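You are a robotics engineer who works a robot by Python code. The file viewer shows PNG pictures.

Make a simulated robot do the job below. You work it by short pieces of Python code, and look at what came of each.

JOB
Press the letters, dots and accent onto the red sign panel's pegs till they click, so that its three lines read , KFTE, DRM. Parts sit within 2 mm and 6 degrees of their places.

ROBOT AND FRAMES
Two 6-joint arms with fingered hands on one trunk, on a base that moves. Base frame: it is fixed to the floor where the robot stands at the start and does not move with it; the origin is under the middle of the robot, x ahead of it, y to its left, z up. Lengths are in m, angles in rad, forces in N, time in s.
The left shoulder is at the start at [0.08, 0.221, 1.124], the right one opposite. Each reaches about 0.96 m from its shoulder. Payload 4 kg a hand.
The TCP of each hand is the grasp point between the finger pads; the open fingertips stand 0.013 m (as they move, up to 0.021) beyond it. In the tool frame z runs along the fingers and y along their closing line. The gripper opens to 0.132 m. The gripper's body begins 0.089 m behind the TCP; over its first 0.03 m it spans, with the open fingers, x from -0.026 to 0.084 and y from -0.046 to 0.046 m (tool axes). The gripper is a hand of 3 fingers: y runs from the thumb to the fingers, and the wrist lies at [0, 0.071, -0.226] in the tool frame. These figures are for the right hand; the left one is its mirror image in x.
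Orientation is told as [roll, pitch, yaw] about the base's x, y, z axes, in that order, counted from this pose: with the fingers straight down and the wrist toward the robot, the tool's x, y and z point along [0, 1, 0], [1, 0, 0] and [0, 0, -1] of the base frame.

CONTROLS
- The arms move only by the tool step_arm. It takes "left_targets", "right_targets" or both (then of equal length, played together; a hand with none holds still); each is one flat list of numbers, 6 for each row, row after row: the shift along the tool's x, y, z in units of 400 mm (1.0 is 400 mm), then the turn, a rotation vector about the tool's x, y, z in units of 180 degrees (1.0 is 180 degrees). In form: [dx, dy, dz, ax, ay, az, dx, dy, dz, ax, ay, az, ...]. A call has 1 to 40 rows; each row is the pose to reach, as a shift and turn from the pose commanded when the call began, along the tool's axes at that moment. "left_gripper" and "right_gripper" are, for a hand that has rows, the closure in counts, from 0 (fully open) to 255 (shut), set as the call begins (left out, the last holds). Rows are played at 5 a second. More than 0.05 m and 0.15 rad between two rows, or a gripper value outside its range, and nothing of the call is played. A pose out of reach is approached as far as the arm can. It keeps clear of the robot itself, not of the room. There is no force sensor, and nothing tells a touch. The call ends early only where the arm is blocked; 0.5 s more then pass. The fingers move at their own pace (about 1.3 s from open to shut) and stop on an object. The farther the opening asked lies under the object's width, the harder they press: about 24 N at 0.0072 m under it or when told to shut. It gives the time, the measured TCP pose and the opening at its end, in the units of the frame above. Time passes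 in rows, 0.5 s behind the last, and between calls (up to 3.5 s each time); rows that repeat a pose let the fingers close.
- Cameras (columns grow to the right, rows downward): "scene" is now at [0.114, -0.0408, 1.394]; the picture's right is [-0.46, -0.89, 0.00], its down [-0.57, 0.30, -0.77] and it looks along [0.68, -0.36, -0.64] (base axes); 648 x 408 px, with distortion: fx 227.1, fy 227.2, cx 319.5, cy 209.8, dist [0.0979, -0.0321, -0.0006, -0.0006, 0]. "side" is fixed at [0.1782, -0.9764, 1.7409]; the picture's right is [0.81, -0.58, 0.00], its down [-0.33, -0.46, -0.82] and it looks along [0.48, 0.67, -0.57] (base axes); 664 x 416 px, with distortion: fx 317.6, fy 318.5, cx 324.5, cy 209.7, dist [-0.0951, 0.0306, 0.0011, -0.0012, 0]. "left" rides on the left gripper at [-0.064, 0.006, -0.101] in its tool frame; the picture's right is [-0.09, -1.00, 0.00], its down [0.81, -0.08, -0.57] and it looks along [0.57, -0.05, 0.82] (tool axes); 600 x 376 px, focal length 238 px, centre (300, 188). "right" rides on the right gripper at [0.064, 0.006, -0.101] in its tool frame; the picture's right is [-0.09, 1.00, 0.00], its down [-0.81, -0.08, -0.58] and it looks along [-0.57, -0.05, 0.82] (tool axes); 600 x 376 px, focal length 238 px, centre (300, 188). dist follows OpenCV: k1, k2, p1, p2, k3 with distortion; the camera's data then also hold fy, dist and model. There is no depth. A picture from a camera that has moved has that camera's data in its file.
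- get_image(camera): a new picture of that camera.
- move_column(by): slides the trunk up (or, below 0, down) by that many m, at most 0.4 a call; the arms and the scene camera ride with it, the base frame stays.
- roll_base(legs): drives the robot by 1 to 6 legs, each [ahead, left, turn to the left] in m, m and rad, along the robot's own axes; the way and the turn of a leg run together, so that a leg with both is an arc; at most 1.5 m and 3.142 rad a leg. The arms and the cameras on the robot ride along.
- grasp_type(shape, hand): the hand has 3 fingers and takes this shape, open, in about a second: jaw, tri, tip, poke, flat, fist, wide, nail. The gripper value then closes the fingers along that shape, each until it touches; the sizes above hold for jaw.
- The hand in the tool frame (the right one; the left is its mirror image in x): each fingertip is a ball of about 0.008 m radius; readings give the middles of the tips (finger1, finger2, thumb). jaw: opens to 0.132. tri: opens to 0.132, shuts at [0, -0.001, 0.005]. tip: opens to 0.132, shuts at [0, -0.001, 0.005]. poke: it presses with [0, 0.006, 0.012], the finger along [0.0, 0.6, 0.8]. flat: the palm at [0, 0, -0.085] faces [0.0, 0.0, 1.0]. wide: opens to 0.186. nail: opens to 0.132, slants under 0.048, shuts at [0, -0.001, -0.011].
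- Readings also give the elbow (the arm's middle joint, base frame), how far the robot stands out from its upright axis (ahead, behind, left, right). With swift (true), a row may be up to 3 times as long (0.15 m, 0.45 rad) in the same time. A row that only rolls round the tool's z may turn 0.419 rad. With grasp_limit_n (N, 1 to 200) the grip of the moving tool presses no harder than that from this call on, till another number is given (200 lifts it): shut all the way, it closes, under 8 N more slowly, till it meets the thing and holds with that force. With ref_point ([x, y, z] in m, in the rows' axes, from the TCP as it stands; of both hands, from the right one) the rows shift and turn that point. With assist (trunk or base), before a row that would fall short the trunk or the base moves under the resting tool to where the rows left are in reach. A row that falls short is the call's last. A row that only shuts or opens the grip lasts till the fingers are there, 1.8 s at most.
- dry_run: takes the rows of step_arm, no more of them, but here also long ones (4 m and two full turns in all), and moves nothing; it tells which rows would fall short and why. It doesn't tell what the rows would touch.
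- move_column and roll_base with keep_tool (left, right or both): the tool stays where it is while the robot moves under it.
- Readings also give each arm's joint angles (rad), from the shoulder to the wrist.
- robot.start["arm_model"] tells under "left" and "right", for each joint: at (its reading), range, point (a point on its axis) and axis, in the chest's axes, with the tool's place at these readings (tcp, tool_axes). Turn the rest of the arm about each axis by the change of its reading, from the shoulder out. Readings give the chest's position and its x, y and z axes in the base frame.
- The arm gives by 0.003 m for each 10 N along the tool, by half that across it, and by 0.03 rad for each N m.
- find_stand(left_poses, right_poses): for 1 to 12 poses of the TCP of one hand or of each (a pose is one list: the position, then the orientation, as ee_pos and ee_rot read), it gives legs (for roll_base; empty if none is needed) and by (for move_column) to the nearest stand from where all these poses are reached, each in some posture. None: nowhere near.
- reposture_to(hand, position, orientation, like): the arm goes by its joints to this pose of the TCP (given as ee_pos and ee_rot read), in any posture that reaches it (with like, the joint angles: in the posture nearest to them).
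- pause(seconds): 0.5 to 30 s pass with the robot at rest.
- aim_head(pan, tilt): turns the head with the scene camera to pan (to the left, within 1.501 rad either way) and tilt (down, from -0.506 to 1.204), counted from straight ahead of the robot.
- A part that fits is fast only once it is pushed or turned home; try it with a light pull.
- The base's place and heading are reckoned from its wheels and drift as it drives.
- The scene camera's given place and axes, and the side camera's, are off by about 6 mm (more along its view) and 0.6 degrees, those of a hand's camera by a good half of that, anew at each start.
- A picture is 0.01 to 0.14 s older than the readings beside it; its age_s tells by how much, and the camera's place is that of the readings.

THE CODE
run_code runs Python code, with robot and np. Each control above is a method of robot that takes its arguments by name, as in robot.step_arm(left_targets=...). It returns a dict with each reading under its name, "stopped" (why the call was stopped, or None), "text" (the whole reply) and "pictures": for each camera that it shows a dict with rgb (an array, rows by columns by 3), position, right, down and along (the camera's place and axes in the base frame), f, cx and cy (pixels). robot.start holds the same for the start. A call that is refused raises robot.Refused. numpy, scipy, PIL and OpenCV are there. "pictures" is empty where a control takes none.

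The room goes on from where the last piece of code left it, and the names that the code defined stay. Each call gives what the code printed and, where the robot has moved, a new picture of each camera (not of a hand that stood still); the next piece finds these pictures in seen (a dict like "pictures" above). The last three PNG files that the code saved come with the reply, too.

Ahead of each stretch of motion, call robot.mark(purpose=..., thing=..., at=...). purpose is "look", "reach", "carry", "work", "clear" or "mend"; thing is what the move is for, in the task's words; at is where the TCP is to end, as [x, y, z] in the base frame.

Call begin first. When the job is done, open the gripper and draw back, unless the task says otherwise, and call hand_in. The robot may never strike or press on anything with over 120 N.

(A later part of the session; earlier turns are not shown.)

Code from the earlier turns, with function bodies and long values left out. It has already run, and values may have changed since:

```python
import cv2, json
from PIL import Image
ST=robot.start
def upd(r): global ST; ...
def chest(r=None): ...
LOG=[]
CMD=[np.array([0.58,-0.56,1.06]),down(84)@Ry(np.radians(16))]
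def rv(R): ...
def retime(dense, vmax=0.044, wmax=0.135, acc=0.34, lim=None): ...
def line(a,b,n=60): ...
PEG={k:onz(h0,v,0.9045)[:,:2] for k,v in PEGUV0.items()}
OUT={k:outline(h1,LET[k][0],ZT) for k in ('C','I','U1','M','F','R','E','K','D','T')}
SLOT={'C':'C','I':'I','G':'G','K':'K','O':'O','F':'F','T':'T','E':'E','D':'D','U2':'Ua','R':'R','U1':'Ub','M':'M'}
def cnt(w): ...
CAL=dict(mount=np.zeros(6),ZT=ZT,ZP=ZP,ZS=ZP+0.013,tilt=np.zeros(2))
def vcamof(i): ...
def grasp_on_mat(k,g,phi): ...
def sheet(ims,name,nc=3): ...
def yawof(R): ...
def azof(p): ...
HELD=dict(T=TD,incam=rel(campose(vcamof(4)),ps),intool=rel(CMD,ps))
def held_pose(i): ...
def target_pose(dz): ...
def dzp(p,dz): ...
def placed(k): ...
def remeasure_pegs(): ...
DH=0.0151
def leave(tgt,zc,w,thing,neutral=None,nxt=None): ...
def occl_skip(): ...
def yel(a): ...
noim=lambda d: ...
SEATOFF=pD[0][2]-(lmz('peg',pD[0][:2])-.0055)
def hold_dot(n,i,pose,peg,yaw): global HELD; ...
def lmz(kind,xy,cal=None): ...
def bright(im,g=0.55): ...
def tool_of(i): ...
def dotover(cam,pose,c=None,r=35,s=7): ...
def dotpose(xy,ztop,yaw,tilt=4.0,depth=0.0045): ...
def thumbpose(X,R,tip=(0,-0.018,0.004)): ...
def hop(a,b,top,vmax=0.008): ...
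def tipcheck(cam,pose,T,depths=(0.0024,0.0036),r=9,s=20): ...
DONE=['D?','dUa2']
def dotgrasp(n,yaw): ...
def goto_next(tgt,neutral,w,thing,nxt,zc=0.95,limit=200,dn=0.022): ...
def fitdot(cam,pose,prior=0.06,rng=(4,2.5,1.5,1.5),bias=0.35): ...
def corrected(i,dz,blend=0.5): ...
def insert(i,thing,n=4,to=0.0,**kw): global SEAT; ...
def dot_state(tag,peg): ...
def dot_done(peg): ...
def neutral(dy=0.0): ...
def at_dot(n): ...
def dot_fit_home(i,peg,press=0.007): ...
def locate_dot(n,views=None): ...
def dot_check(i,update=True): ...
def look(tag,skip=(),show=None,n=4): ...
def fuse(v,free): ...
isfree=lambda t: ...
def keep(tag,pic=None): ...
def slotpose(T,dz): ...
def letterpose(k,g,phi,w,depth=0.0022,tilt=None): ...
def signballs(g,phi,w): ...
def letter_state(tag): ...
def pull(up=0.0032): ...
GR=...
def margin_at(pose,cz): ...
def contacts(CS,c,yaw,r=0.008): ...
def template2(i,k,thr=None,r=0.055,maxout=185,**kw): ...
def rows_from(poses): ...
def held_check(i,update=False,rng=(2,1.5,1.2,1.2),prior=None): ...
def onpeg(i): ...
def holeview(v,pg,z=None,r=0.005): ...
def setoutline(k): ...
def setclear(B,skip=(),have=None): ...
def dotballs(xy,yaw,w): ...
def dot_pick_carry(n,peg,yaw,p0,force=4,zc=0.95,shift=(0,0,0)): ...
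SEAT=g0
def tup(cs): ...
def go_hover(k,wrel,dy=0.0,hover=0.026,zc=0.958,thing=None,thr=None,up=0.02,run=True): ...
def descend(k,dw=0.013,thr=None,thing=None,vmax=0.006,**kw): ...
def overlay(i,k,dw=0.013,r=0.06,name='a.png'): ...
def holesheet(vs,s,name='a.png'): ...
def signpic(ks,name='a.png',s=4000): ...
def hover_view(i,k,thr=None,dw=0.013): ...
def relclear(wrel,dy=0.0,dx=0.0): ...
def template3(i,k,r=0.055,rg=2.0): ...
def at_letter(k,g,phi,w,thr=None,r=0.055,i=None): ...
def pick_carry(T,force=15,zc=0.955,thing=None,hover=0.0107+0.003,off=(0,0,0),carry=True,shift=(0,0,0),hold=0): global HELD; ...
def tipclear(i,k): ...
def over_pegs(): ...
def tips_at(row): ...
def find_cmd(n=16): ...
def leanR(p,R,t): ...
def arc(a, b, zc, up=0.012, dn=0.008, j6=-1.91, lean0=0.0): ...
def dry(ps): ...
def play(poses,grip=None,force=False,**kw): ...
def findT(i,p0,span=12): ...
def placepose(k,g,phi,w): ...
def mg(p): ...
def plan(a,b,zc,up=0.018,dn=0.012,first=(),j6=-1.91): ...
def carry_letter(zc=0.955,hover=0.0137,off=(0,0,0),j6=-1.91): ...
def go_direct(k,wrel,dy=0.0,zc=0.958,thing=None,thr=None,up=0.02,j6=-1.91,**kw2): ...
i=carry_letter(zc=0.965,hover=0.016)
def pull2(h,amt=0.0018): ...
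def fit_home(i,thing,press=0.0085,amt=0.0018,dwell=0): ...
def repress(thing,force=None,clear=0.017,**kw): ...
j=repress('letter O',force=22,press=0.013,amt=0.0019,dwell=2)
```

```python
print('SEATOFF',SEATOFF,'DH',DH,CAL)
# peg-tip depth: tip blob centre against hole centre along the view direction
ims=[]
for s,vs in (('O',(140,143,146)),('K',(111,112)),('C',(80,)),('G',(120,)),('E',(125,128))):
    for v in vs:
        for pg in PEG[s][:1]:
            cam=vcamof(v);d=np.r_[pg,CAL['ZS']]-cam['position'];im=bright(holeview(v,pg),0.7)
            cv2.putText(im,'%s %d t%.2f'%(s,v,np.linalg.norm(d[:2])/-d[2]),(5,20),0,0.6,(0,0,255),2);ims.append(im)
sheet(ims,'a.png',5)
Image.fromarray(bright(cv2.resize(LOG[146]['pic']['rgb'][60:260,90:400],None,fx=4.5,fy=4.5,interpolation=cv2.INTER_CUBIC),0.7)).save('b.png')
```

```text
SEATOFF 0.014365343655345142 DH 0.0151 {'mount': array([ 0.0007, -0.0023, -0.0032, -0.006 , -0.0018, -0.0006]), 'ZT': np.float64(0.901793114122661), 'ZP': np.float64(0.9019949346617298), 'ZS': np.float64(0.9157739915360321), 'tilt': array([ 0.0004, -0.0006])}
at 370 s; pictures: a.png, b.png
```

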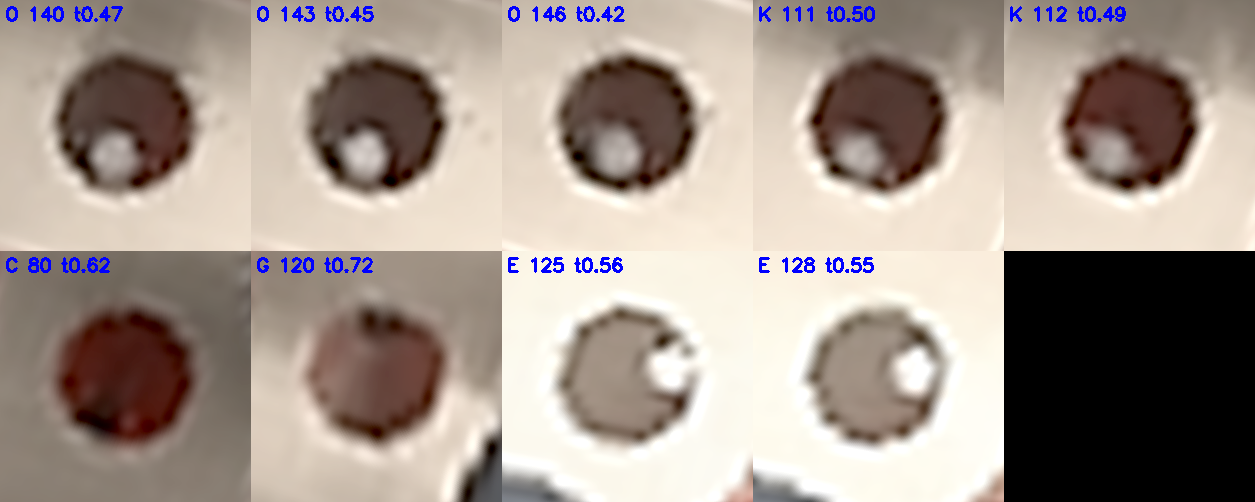

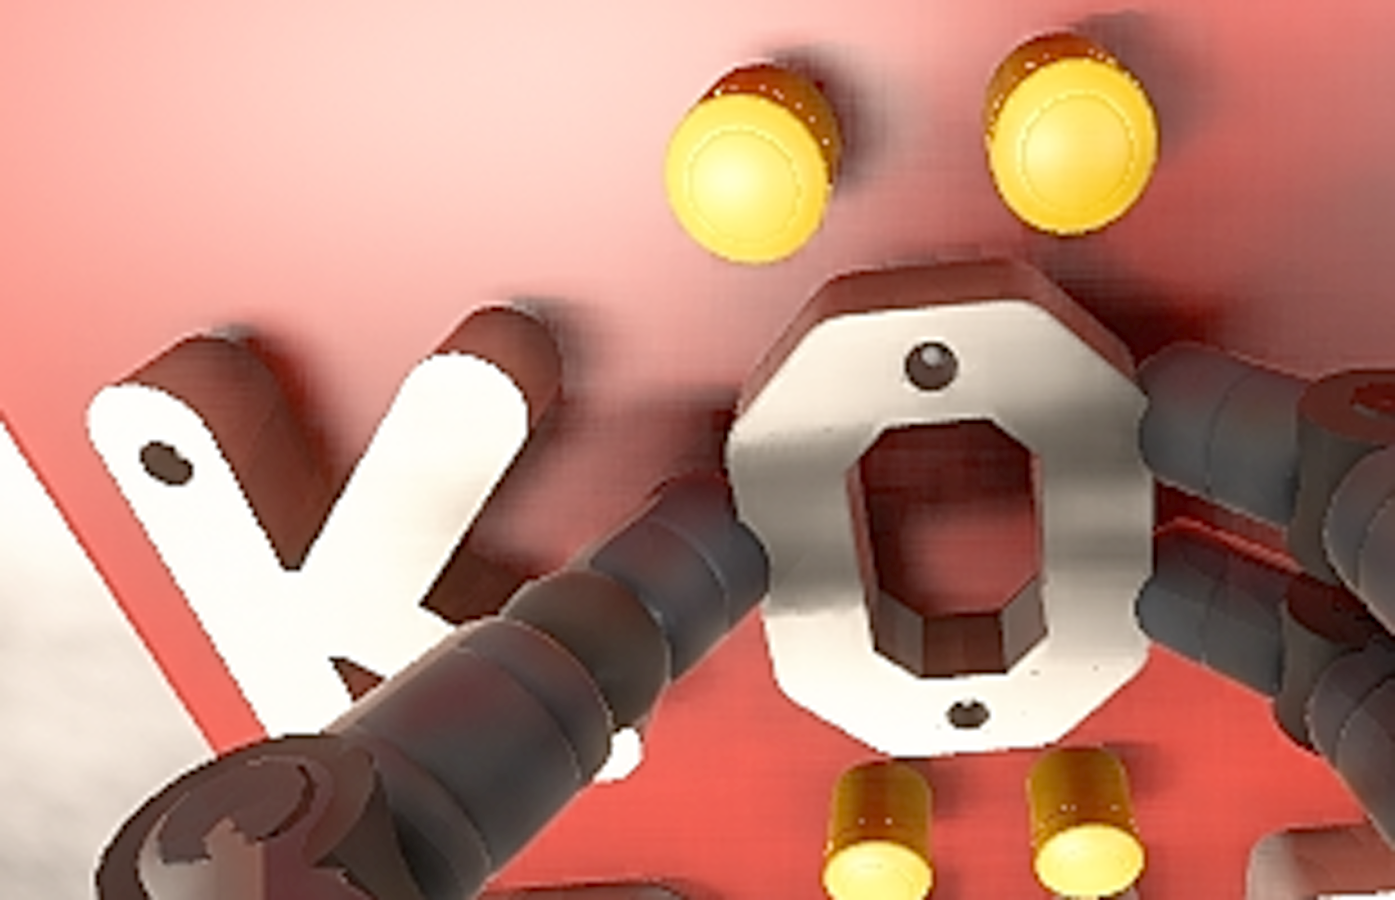

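```python
robot.mark(purpose='mend',thing='letter O',at=dzp(SEAT,0.018)[0].tolist())
play(retime(line(CMD,dzp(SEAT,0.018)),vmax=0.006,acc=0.8))
i=over_pegs()
insert(i,'letter O',to=0.0003)
play([dzp(SEAT,-0.0045),dzp(SEAT,-0.009)]);j=letter_state('pressed');onpeg(j)
h=(held_pose(j)[0][2]-target_pose(0)[0][2]);hz=(tool_of(j)[0]-SEAT[0])[2];print(h,hz)
play([dzp(SEAT,hz-0.002),dzp(SEAT,hz),dzp(SEAT,hz+0.0017)]);j2=letter_state('pulled');onpeg(j2);holesheet((j,j2),'O')
```

```text
rows 4 margin 0.86 elbow z 1.24 maxdq 0.03 err 0.0000 qend [ 0.79  0.33  0.    1.11 -0.62 -1.15 -1.97]
t 371.5 tcp [ 0.6338 -0.6458  0.9355] err mm [-0.2 -0.2 -0.6] deg [0.13 0.2  0.1 ] w 0.0433 chest z 1.5865
view 148 O over pegs n 10 rms 0.38 seen-cmd mm [ 0.62  0.29 -0.5 ] deg [0.09 0.15 0.07] []
grip drifted 1.4 mm
in hand: holes moved (tool xy, mm) [([0.01, -1.31], 0.05, 32), ([0.44, -1.3], 0.07, 32)] | fit shift [ 0.13 -1.3  -0.05] deg [0.35 0.57 0.04] {'n': 173, 'inl': 171, 'mad': 0.097, 'bias': 0.01, 'holes': 2}
above seat 18.55 mm hole-peg xy mm [[-0.07, 0.56], [-0.07, 0.58]] tilt/yaw deg [-0.99  1.26  0.03]
tips room {}
rows 5 margin 0.88 elbow z 1.24 maxdq 0.03 err 0.0000 qend [ 0.8   0.35  0.    1.04 -0.61 -1.09 -1.94]
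t 372.9 tcp [ 0.6354 -0.6461  0.9183] err mm [1.6 0.1 0.6] deg [ 0.11  0.06 -0.03] w 0.0433 chest z 1.5865
rows 2 margin 0.93 elbow z 1.25 maxdq 0.04 err 0.0000 qend [ 0.8   0.36  0.    1.   -0.62 -1.06 -1.92]
t 373.8 tcp [ 0.6337 -0.647   0.9169] err mm [-0.1 -0.8  8.5] deg [-0.47 -0.16  0.12] w 0.0432 chest z 1.5856
view 149 O pressed n 9 rms 0.47 seen-cmd mm [ 0.99 -0.4   8.03] deg [-0.44 -0.12  0.06] []
in hand: holes moved (tool xy, mm) [([-0.16, 0.45], 0.06, 28), ([-0.4, 0.52], 0.17, 32)] | fit shift [-0.05  0.51 -0.52] deg [-0.06  0.1  -0.08] {'n': 159, 'inl': 157, 'mad': 0.13, 'bias': 0.03, 'holes': 2}
above seat -0.03 mm hole-peg xy mm [[0.68, -0.14], [0.69, -0.09]] tilt/yaw deg [-0.46 -0.19  0.07]
   hand -0.97 hole tops [np.float64(-0.15), np.float64(0.09)]
   hole heights from pegs (h, side) [(0.67, 0.12), (0.77, 0.17)]
-3.412235346411663e-05 -0.0009741654225879914
rows 3 margin 0.92 elbow z 1.25 maxdq 0.02 err 0.0000 qend [ 0.8   0.35  0.    1.03 -0.61 -1.09 -1.94]
t 374.8 tcp [ 0.6349 -0.6473  0.9179] err mm [ 1.1 -1.1 -0.2] deg [-0.05  0.16  0.09] w 0.0429 chest z 1.5859
view 150 O pulled n 7 rms 0.28 seen-cmd mm [ 1.06 -0.21 -1.2 ] deg [-0.    0.08  0.15] []
in hand: holes moved (tool xy, mm) [([0.33, -0.19], 0.05, 29), ([0.44, -0.3], 0.15, 32)] | fit shift [-0.17 -0.29  0.74] deg [ 0.28 -0.41  0.1 ] {'n': 157, 'inl': 154, 'mad': 0.126, 'bias': 0.05, 'holes': 2}
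above seat -0.30 mm hole-peg xy mm [[0.89, -0.18], [0.89, -0.15]] tilt/yaw deg [-0.38 -0.32  0.03]
   hand -0.48 hole tops [np.float64(-0.46), np.float64(-0.13)]
   hole heights from pegs (h, side) [(0.98, 0.09), (0.81, 0.12)]
at 375 s; pictures: scene, right, side, a.png
```

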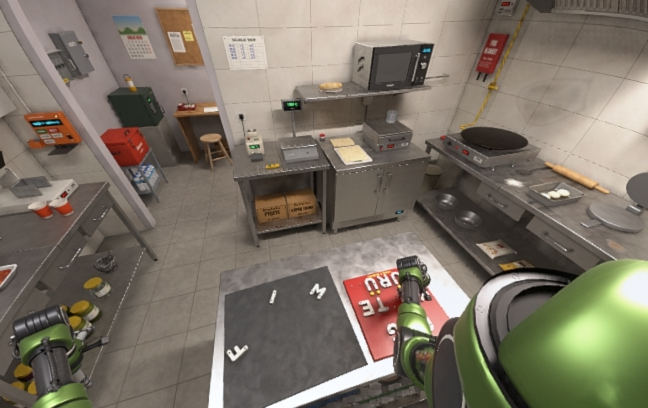

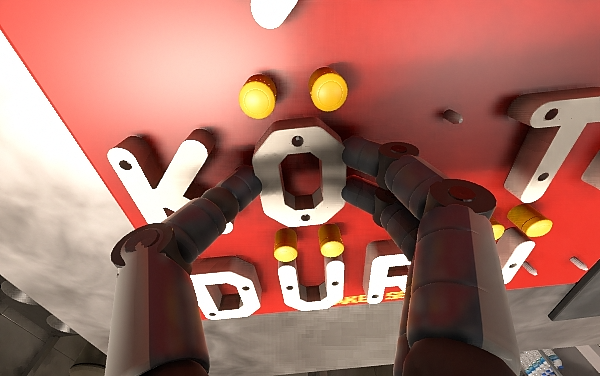

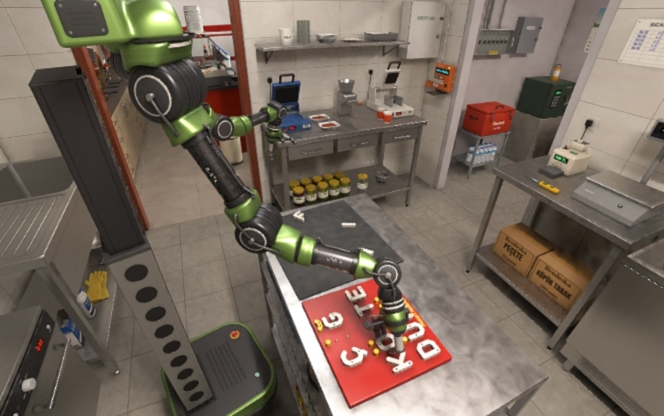

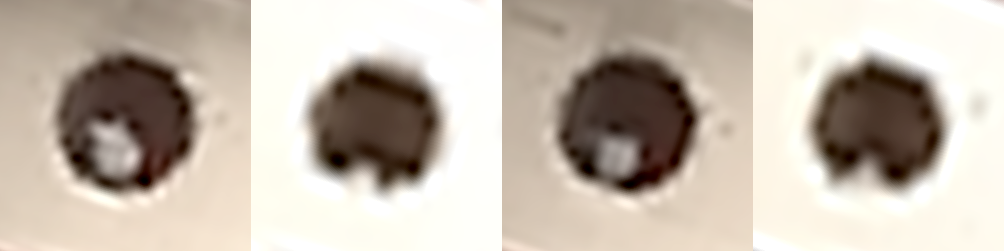

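```python
play([dzp(SEAT,hz+0.0023)]);j3=letter_state('pulled');onpeg(j3);holesheet((j2,j3),'O')
```

```text
rows 1 margin 0.91 elbow z 1.24 maxdq 0.01 err 0.0000 qend [ 0.8   0.34  0.    1.06 -0.61 -1.1  -1.95]
t 375.2 tcp [ 0.6349 -0.6473  0.918 ] err mm [ 1.1 -1.1 -0.7] deg [0.22 0.04 0.14] w 0.0429 chest z 1.586
view 151 O pulled n 8 rms 0.31 seen-cmd mm [ 1.06 -0.27 -1.76] deg [0.08 0.08 0.17] []
in hand: holes moved (tool xy, mm) [([0.1, 0.02], 0.05, 29), ([0.08, -0.0], 0.14, 32)] | fit shift [-0.07 -0.01  0.14] deg [ 0.02 -0.1   0.01] {'n': 157, 'inl': 156, 'mad': 0.115, 'bias': 0.06, 'holes': 2}
above seat -0.40 mm hole-peg xy mm [[0.97, -0.25], [0.97, -0.21]] tilt/yaw deg [-0.34 -0.42  0.04]
   hand -0.43 hole tops [np.float64(-0.6), np.float64(-0.2)]
   hole heights from pegs (h, side) [(1.0, 0.04), (0.84, 0.07)]
at 375 s; pictures: scene, side, a.png
```

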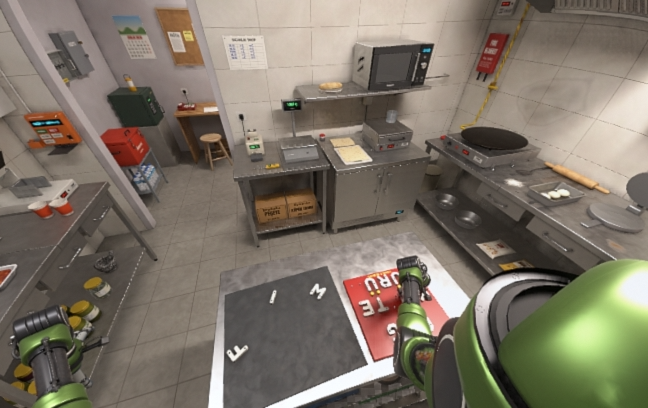

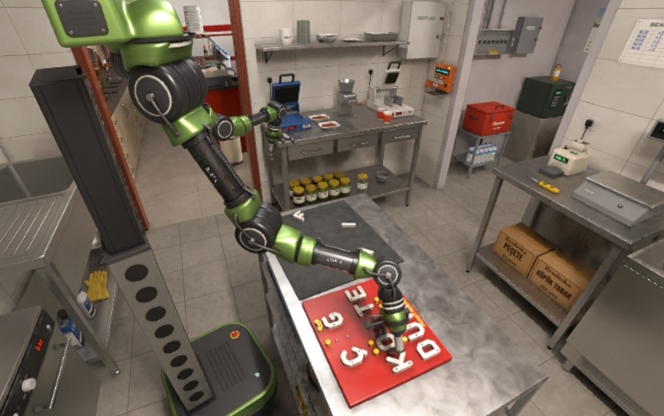

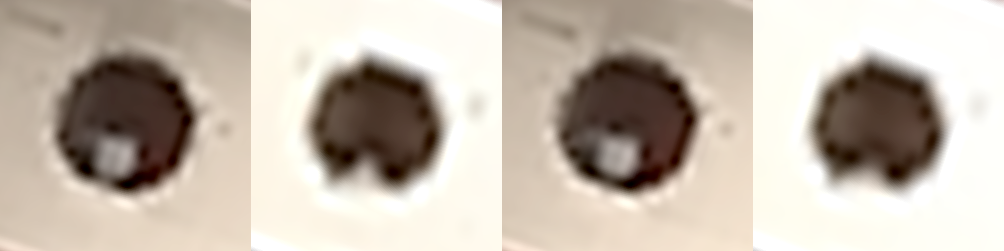

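```python
placed('O');DONE.append('O')
GR['F']=((7,0.5),-0.5,0.0365)
g=letterpose('F',*GR['F']);relclear(0.053);nt=neutral();drop=0.085
ps,kw=plan(nt,dzp(g,0.026+drop),0.97,up=0.02,dn=0.0,first=[nt]);print(kw,[np.round(p[0],3).tolist() for p in ps[::3]])
robot.mark(purpose='reach',thing='letter F',at=g[0].tolist())
play(ps,grip=cnt(0.053),grasp_limit_n=200,**kw)
old=(CMD[0].copy(),CMD[1].copy())
r=upd(robot.move_column(by=-drop));print(r['clock'],r['stopped'],r['chest position'],r['right_ee_pos'],r['left_ee_pos'])
CMD[0],CMD[1]=find_cmd();print(np.round((CMD[0]-old[0])*1e3,2),np.round(np.degrees(rv(CMD[1]@old[1].T)),2))
i=look('over F');overlay(i,'F',dw=0.0165);
```

```text
release room {'K': [69.2, 69.4, 10.6], 'O': [1.1, 0.8, 4.5], 'p_F_1': 7.6}
{} [[0.634, -0.646, 0.917], [0.634, -0.644, 0.948], [0.656, -0.538, 0.977], [0.682, -0.414, 0.985], [0.708, -0.289, 0.992], [0.734, -0.165, 1.0], [0.76, -0.041, 1.008], [0.78, 0.053, 1.014]]
rows 24 margin 0.22 elbow z 1.21 maxdq 0.13 err 0.0000 qend [-0.67  0.6   0.    0.92 -0.63 -1.73 -1.28]
t 381.3 tcp [0.7827 0.0673 1.0135] err mm [-0.  -0.2 -1.3] deg [-0.07  0.1   0.09] w 0.0519 chest z 1.586
382.9 None [0.2288, -0.0125, 1.5013] [0.7842, 0.0665, 0.9302] [0.9129, 0.428, 0.9729]
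cmd-measured [-0.86  0.73 -0.53] [ 0.062 -0.064  0.077] rms mm 0.27
[  0.6   -0.24 -85.08] [ 0.01 -0.02 -0.01]
view 152 over F n 2 rms 0.13 seen-cmd mm [ 0.69 -0.12  0.3 ] deg [-0.06  0.1  -0.04] []
contacts [(18.1, -7.0), (18.6, 3.0), (-18.4, 4.0)] {'F': 4.3}
at 383 s; pictures: scene, right, left, side, a.png
```

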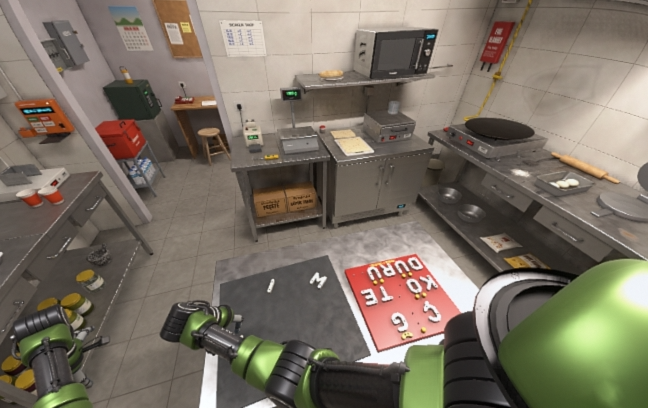

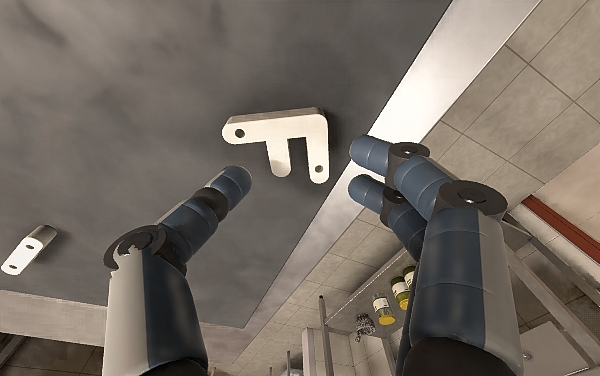

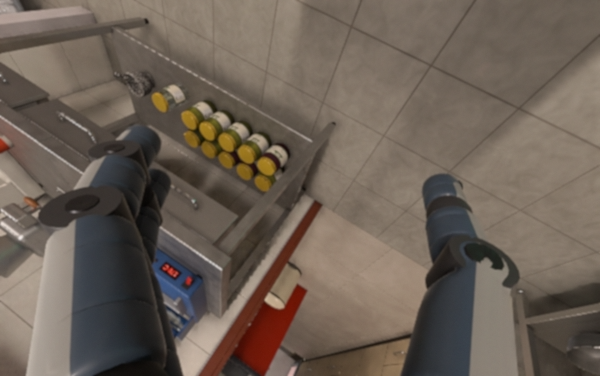

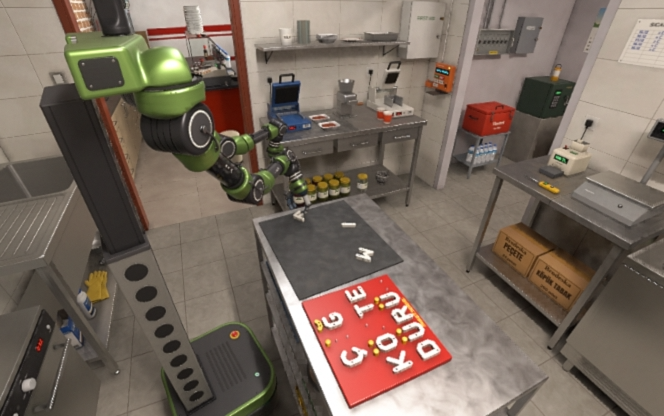

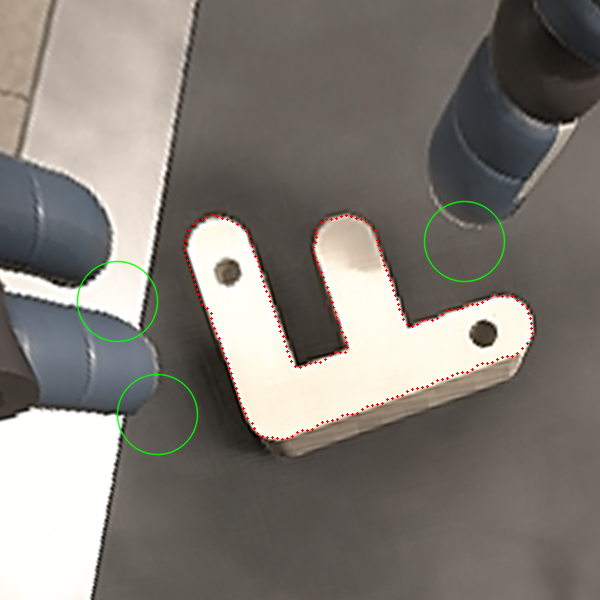

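```python
GR['F']=((6.5,0.5),-0.5,0.0365)
T=descend('F',dw=0.013)
```

```text
rows 7 margin 0.28 elbow z 1.21 maxdq 0.02 err 0.0000 qend [-0.67  0.62  0.    0.82 -0.62 -1.65 -1.23]
t 384.6 tcp [0.7817 0.0667 0.9047] err mm [-0.6 -0.6  0.9] deg [-0.07  0.1  -0.08] w 0.049 chest z 1.5012
view 153 at_F n 2 rms 0.10 seen-cmd mm [ 0.19 -0.5   0.44] deg [-0.09  0.04 -0.07] []
grasp centre in tool [-1.4  0.3] yaw err 0.1 edge pts 327
contacts [(18.5, -3.0), (18.7, -1.0), (-18.0, 6.0)]
at 385 s; pictures: scene, right, side, a.png
```

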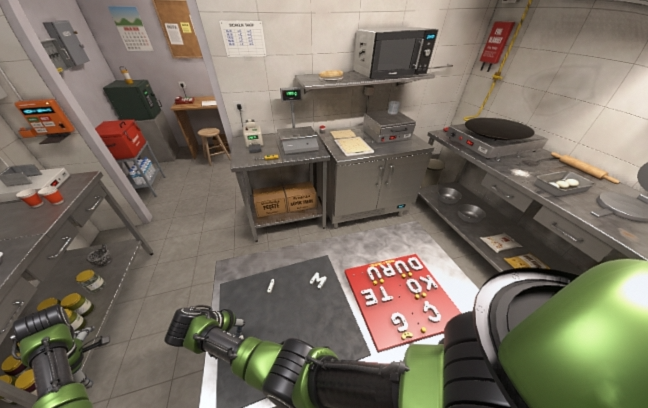

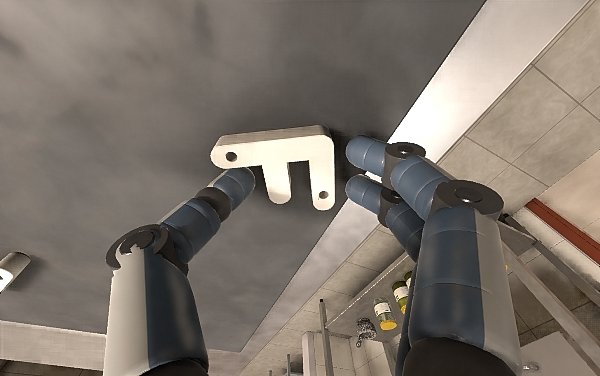

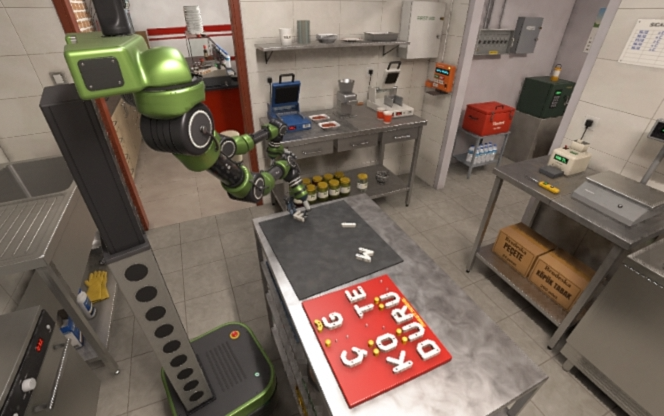

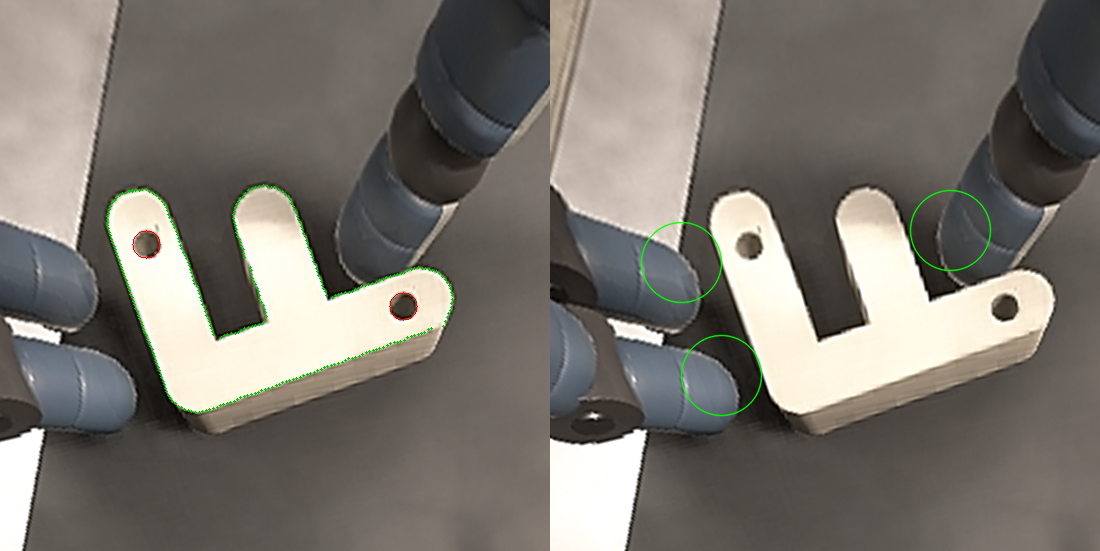

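```python
i=pick_carry(T,force=15,zc=0.968,hover=0.0155)
```

```text
rows 1 margin 0.36 elbow z 1.22 maxdq 0.03 err 0.0000 qend [-0.67  0.62  0.    0.81 -0.62 -1.65 -1.23]
t 386.1 tcp [0.7817 0.0668 0.9044] err mm [-0.6 -0.5  0.6] deg [-0.05  0.04 -0.08] w 0.0332 chest z 1.5012
[[0.0124, 0.024, 0.0049], [-0.0117, 0.0254, 0.0052], [0.0001, -0.0241, 0.0036]]
view 154 F gripped n 0 rms 0.00 seen-cmd mm [-0.36 -0.25 -0.09] deg [-0.06  0.06 -0.06] []
moved [ 0.29  1.17 -0.34] [ 0.84  0.13 -0.97] {'n': 292, 'inl': 270, 'mad': 0.174, 'bias': 0.06, 'holes': 2, 'herr': [[-0.08, -0.12], [-0.02, -0.02]]}
lean 36 deg (need 36)
lowest point on the way 0.930 lean 39 {'swift': True}
rows 40 margin 0.11 elbow z 1.12 maxdq 0.21 err 0.0000 qend [ 0.87  0.14  0.    1.62  0.38 -1.24  2.49]
t 395.5 tcp [ 0.6403 -0.5813  0.9321] err mm [-0.  -2.2 -0.8] deg [-0.23  0.03 -0.02] w 0.0335 chest z 1.501
[[0.0124, 0.024, 0.0049], [-0.0115, 0.0247, 0.0043], [0.0001, -0.0241, 0.0036]]
view 155 F over pegs n 12 rms 0.39 seen-cmd mm [ 0.24 -0.9  -0.15] deg [-0.13  0.04 -0.12] []
in hand: holes moved (tool xy, mm) [([-0.39, -0.48], 0.07, 30), ([0.6, -0.1], 0.04, 32)] | fit shift [ 0.37 -0.34 -0.3 ] deg [-0.13 -0.91  0.61] {'n': 218, 'inl': 203, 'mad': 0.123, 'bias': -0.23, 'holes': 2}
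above seat 15.93 mm hole-peg xy mm [[0.38, -0.74], [-0.16, -1.25]] tilt/yaw deg [ 0.75 -0.05 -0.81]
tips room {}
at 396 s; pictures: scene, right, side, a.png
```

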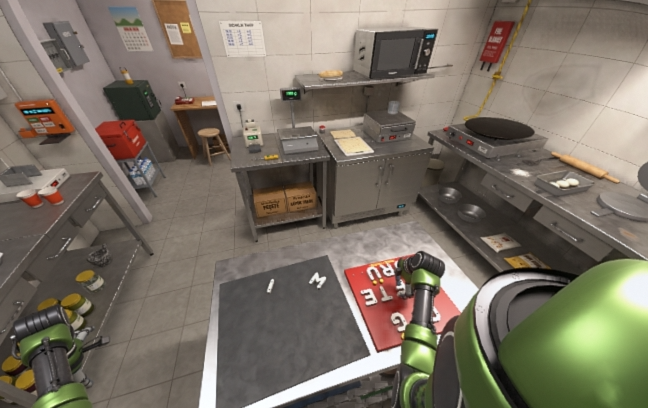

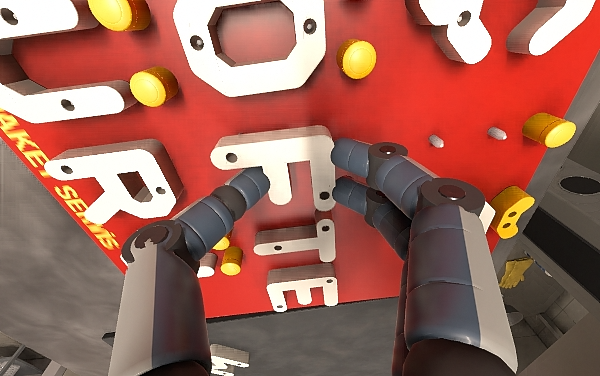

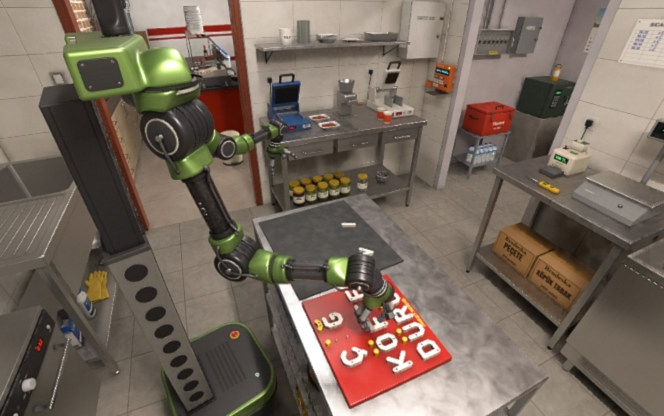

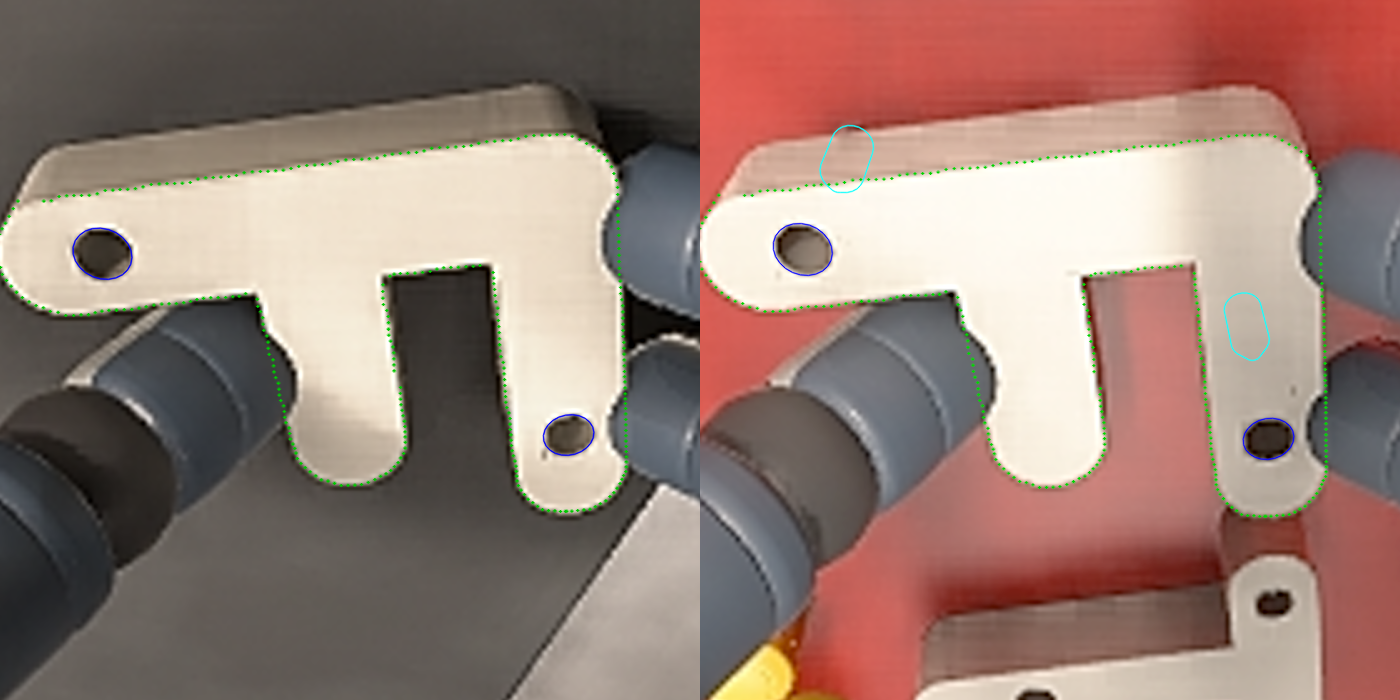

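```python
def fit_home(i,thing,press=0.0085,up=0.0026):
    insert(i,thing,to=0.0003)
    lag=ST['right_ee_pos'][2]-CMD[0][2];print('lag %.1f mm'%(lag*1e3))
    if lag>0.004: raise RuntimeError('did not slide on')
    play([dzp(SEAT,-press/2),dzp(SEAT,-press)]);j=letter_state('pressed');onpeg(j);print(ST['right_fingertips'])
    h=(held_pose(j)[0][2]-target_pose(0)[0][2]);hz=(tool_of(j)[0]-SEAT[0])[2]
    if h>0.0016: raise RuntimeError('not seated')
    play([dzp(SEAT,hz-0.002),dzp(SEAT,hz+0.0008),dzp(SEAT,hz+up)]);j2=letter_state('pulled');onpeg(j2);holesheet((j,j2),SLOT[HELD['T']['k']]);return j2
j=fit_home(i,'letter F');print(ST['right_fingertips'])
```

```text
rows 5 margin 0.53 elbow z 1.13 maxdq 0.02 err 0.0000 qend [ 0.86  0.13  0.    1.59  0.38 -1.19  2.46]
t 396.9 tcp [ 0.6397 -0.579   0.9186] err mm [-0.4 -0.6  1.3] deg [0.12 0.26 0.  ] w 0.0335 chest z 1.5011
lag 1.3 mm
rows 2 margin 0.55 elbow z 1.13 maxdq 0.02 err 0.0000 qend [ 0.86  0.13  0.    1.57  0.38 -1.17  2.45]
t 397.8 tcp [ 0.6416 -0.5797  0.9166] err mm [ 1.5 -1.3  8.1] deg [-0.39 -0.62 -0.04] w 0.0339 chest z 1.5009
view 156 F pressed n 9 rms 0.33 seen-cmd mm [ 0.72 -0.66  8.26] deg [-0.28 -0.47 -0.05] []
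in hand: holes moved (tool xy, mm) [([-0.72, 0.36], 0.15, 32), ([-0.21, 0.23], 0.07, 32)] | fit shift [ 0.2   0.43 -1.05] deg [ 0.35 -0.1   0.47] {'n': 239, 'inl': 226, 'mad': 0.152, 'bias': -0.28, 'holes': 2}
above seat 1.14 mm hole-peg xy mm [[0.32, -0.1], [0.05, -0.35]] tilt/yaw deg [-0.15 -0.86 -0.4 ]
   hand -0.24 hole tops [np.float64(0.82), np.float64(1.47)]
   hole heights from pegs (h, side) [(0.75, -0.14), (0.8, -0.02)]
[[0.0124, 0.024, 0.0049], [-0.0115, 0.0247, 0.0043], [0.0001, -0.0241, 0.0036]]
rows 3 margin 0.54 elbow z 1.13 maxdq 0.01 err 0.0000 qend [ 0.86  0.13  0.    1.59  0.38 -1.19  2.46]
t 398.6 tcp [ 0.6409 -0.579   0.9174] err mm [ 0.8 -0.6 -1.9] deg [-0.05  0.06  0.01] w 0.0339 chest z 1.5006
view 157 F pulled n 10 rms 0.38 seen-cmd mm [ 0.54 -0.57 -1.73] deg [-0.01  0.02 -0.04] []
in hand: holes moved (tool xy, mm) [([0.71, -0.23], 0.07, 29), ([0.2, 0.05], 0.06, 32)] | fit shift [ 0.01 -0.2   0.67] deg [ 0.27  0.38 -0.12] {'n': 248, 'inl': 236, 'mad': 0.125, 'bias': -0.25, 'holes': 2}
above seat 1.24 mm hole-peg xy mm [[0.18, -0.16], [0.0, -0.32]] tilt/yaw deg [-0.32 -0.54 -0.26]
   hand 0.63 hole tops [np.float64(0.96), np.float64(1.52)]
   hole heights from pegs (h, side) [(0.87, -0.08), (0.96, 0.0)]
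[[0.0124, 0.024, 0.0049], [-0.0115, 0.0247, 0.0043], [0.0001, -0.0241, 0.0036]]
at 399 s; pictures: scene, right, side, a.png
```

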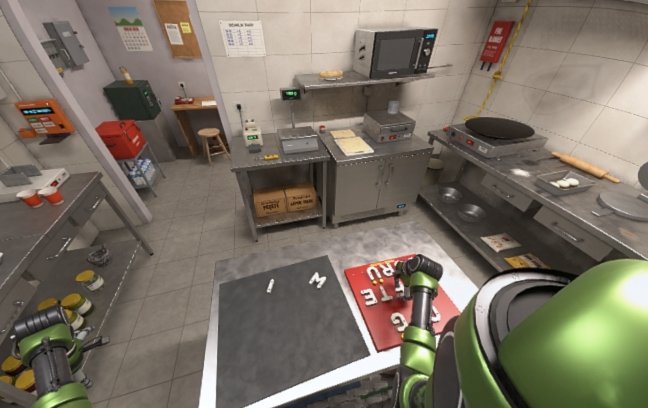

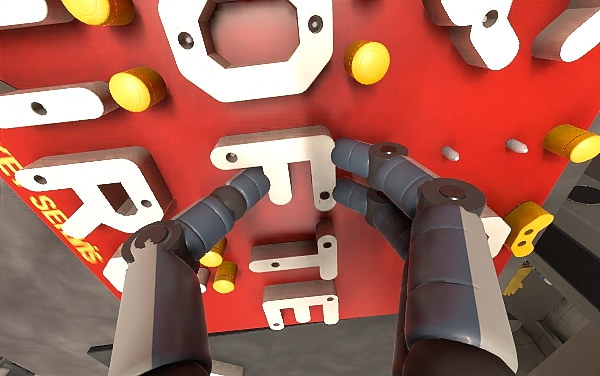

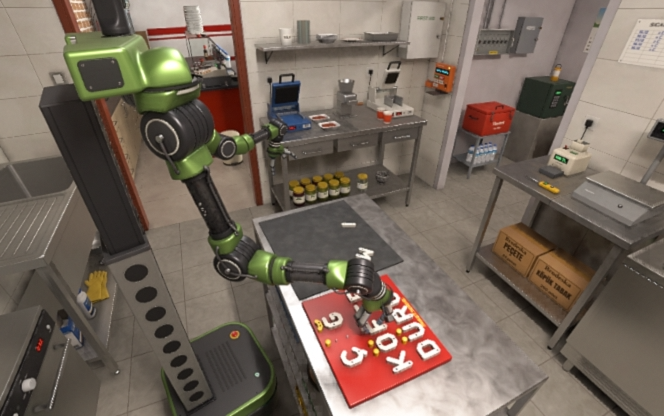

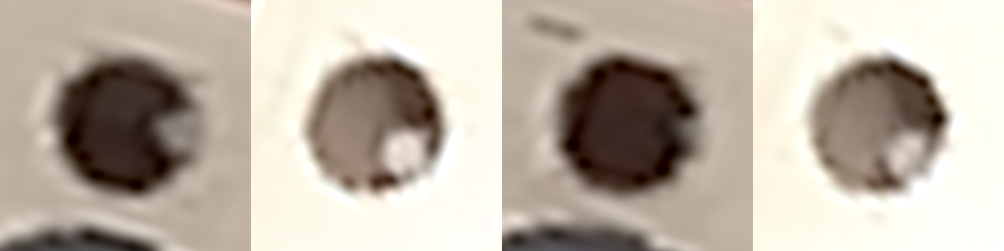

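```python
placed('F');DONE.append('F')
GR['M']=((136.2,-114.5),-90.5,0.0525)
c,yaw=grasp_on_mat('M',*GR['M'][:2]);print(yaw,tup(contacts(OUT['M'],c,yaw)))
cz=chest()[0][2]
for ph in (-90,90):
    g=letterpose('I',(7,102),ph,0.0125);print('I',ph,round(np.degrees(yawof(g[1]))),[round(float(margin_at(dzp(g,h),cz)),2) for h in (0,0.025,0.05)])
T=go_direct('M',0.065,zc=0.955)
```

```text
-149.35069698131926 [(26.2, 1.0), (26.2, -10.0), (-26.8, 6.0)]
I -90 -126 [0.49, 0.62, 0.71]
I 90 54 [-1.0, -1.0, -1.0]
{'M': 6.1}
release room {'F': [14.3, 13.7, 5.0]}
lean 3.133929840496522
rows 16 margin 0.48 elbow z 1.13 maxdq 0.09 err 0.0000 qend [ 0.21  0.33  0.    1.28  0.48 -1.13  2.3 ]
rows 16 margin 0.48 elbow z 1.13 maxdq 0.09 err 0.0000 qend [ 0.21  0.33  0.    1.28  0.48 -1.13  2.3 ]
t 402.4 tcp [ 0.8463 -0.309   0.9029] err mm [-0.1 -0.4 -1.1] deg [-0.13  0.22 -0.19] w 0.0645 chest z 1.5005
view 158 at_M n 2 rms 0.20 seen-cmd mm [-0.34  0.82 -0.16] deg [-0.1   0.19 -0.15] []
grasp centre in tool [-0.5 -0.1] yaw err 0.1 edge pts 412
contacts [(25.8, -15.0), (25.9, -1.0), (-26.6, -7.0)]
at 402 s; pictures: scene, right, side, a.png
```

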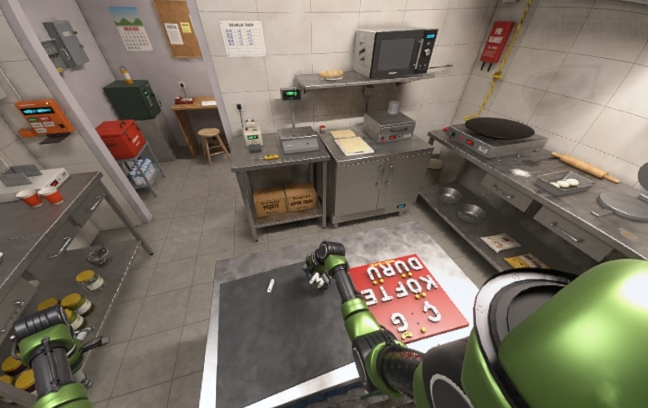

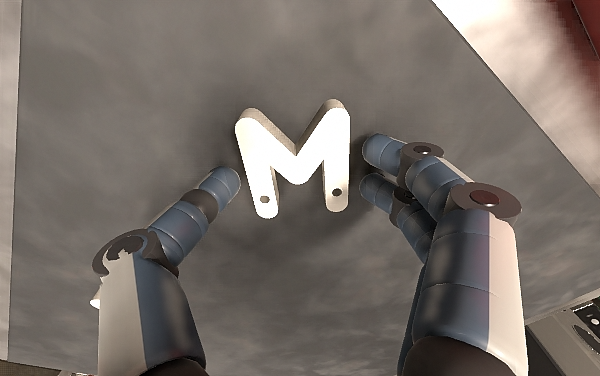

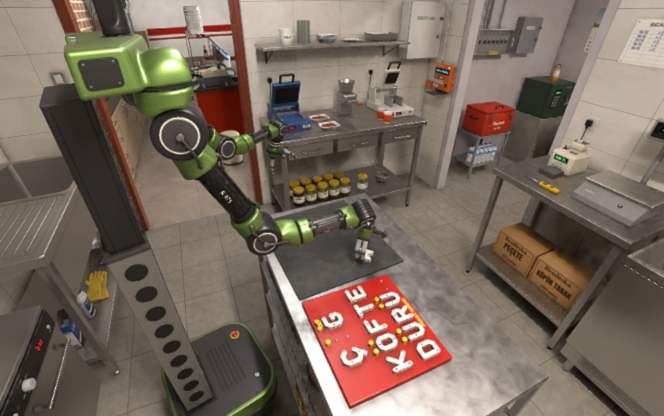

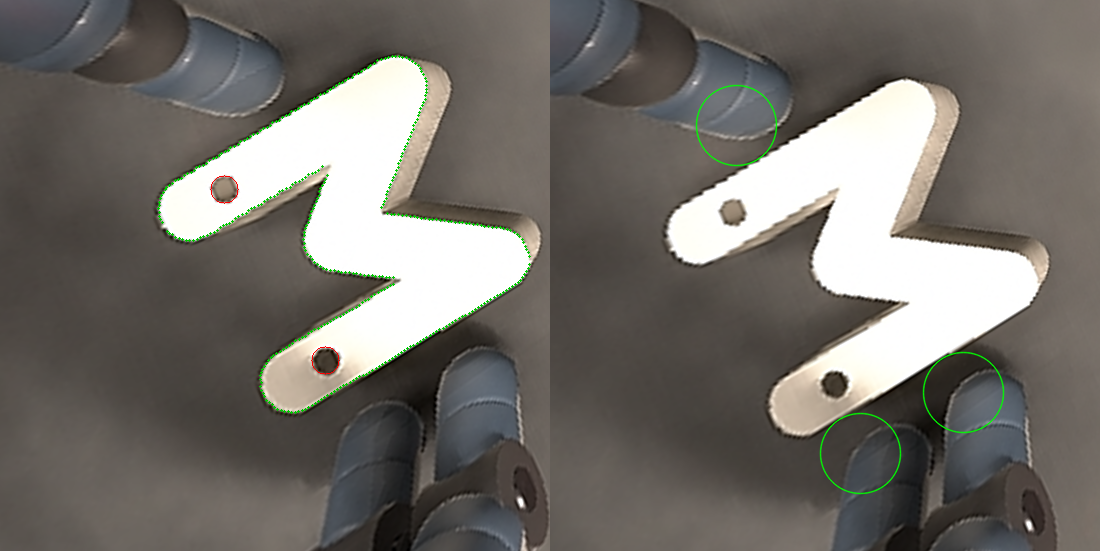

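```python
i=pick_carry(T,force=15,zc=0.97,hover=0.0165,shift=CMD[1]@[0.0005,0,0])
```

```text
rows 1 margin 0.71 elbow z 1.16 maxdq 0.02 err 0.0000 qend [ 0.21  0.32  0.    1.29  0.48 -1.13  2.29]
t 403.9 tcp [ 0.8467 -0.309   0.9043] err mm [0.  0.1 0.3] deg [-0.13  0.22 -0.19] w 0.0481 chest z 1.5005
[[0.0123, 0.0315, 0.0042], [-0.0125, 0.0317, 0.005], [0.0, -0.0322, 0.0046]]
view 159 M gripped n 0 rms 0.00 seen-cmd mm [-0.48  0.11 -0.19] deg [-0.12  0.18 -0.16] []
moved [ 0.42  1.54 -1.06] [ 0.35 -0.27  0.13] {'n': 373, 'inl': 349, 'mad': 0.118, 'bias': 0.02, 'holes': 2, 'herr': [[-0.01, 0.04], [0.04, 0.0]]}
lean 34 deg (need 34)
lowest point on the way 0.939 lean 37 {'swift': True}
rows 37 margin 0.11 elbow z 1.14 maxdq 0.14 err 0.0000 qend [ 0.35  0.38  0.    1.28 -0.65 -1.57 -1.73]
t 412.0 tcp [ 0.7781 -0.4756  0.9329] err mm [-0.4  0.  -0.1] deg [-0.05 -0.1  -0.12] w 0.0478 chest z 1.5005
[[0.0123, 0.0315, 0.0042], [-0.0125, 0.0317, 0.005], [0.0, -0.0322, 0.0046]]
view 160 M over pegs n 3 rms 0.32 seen-cmd mm [ 0.08 -0.24 -0.5 ] deg [-0.07 -0.1  -0.1 ] []
in hand: holes moved (tool xy, mm) [([0.26, -0.3], 0.06, 20), ([0.22, -0.3], 0.05, 19)] | fit shift [ 0.12 -0.33  0.06] deg [-0.24 -0.55  0.04] {'n': 218, 'inl': 213, 'mad': 0.115, 'bias': -0.06, 'holes': 0}
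above seat 16.25 mm hole-peg xy mm [[-0.4, -0.33], [-0.29, -0.36]] tilt/yaw deg [ 0.04 -0.68 -0.16]
tips room {'U1': [66.4, 65.9, 2.2]}
at 412 s; pictures: scene, right, side, a.png
```

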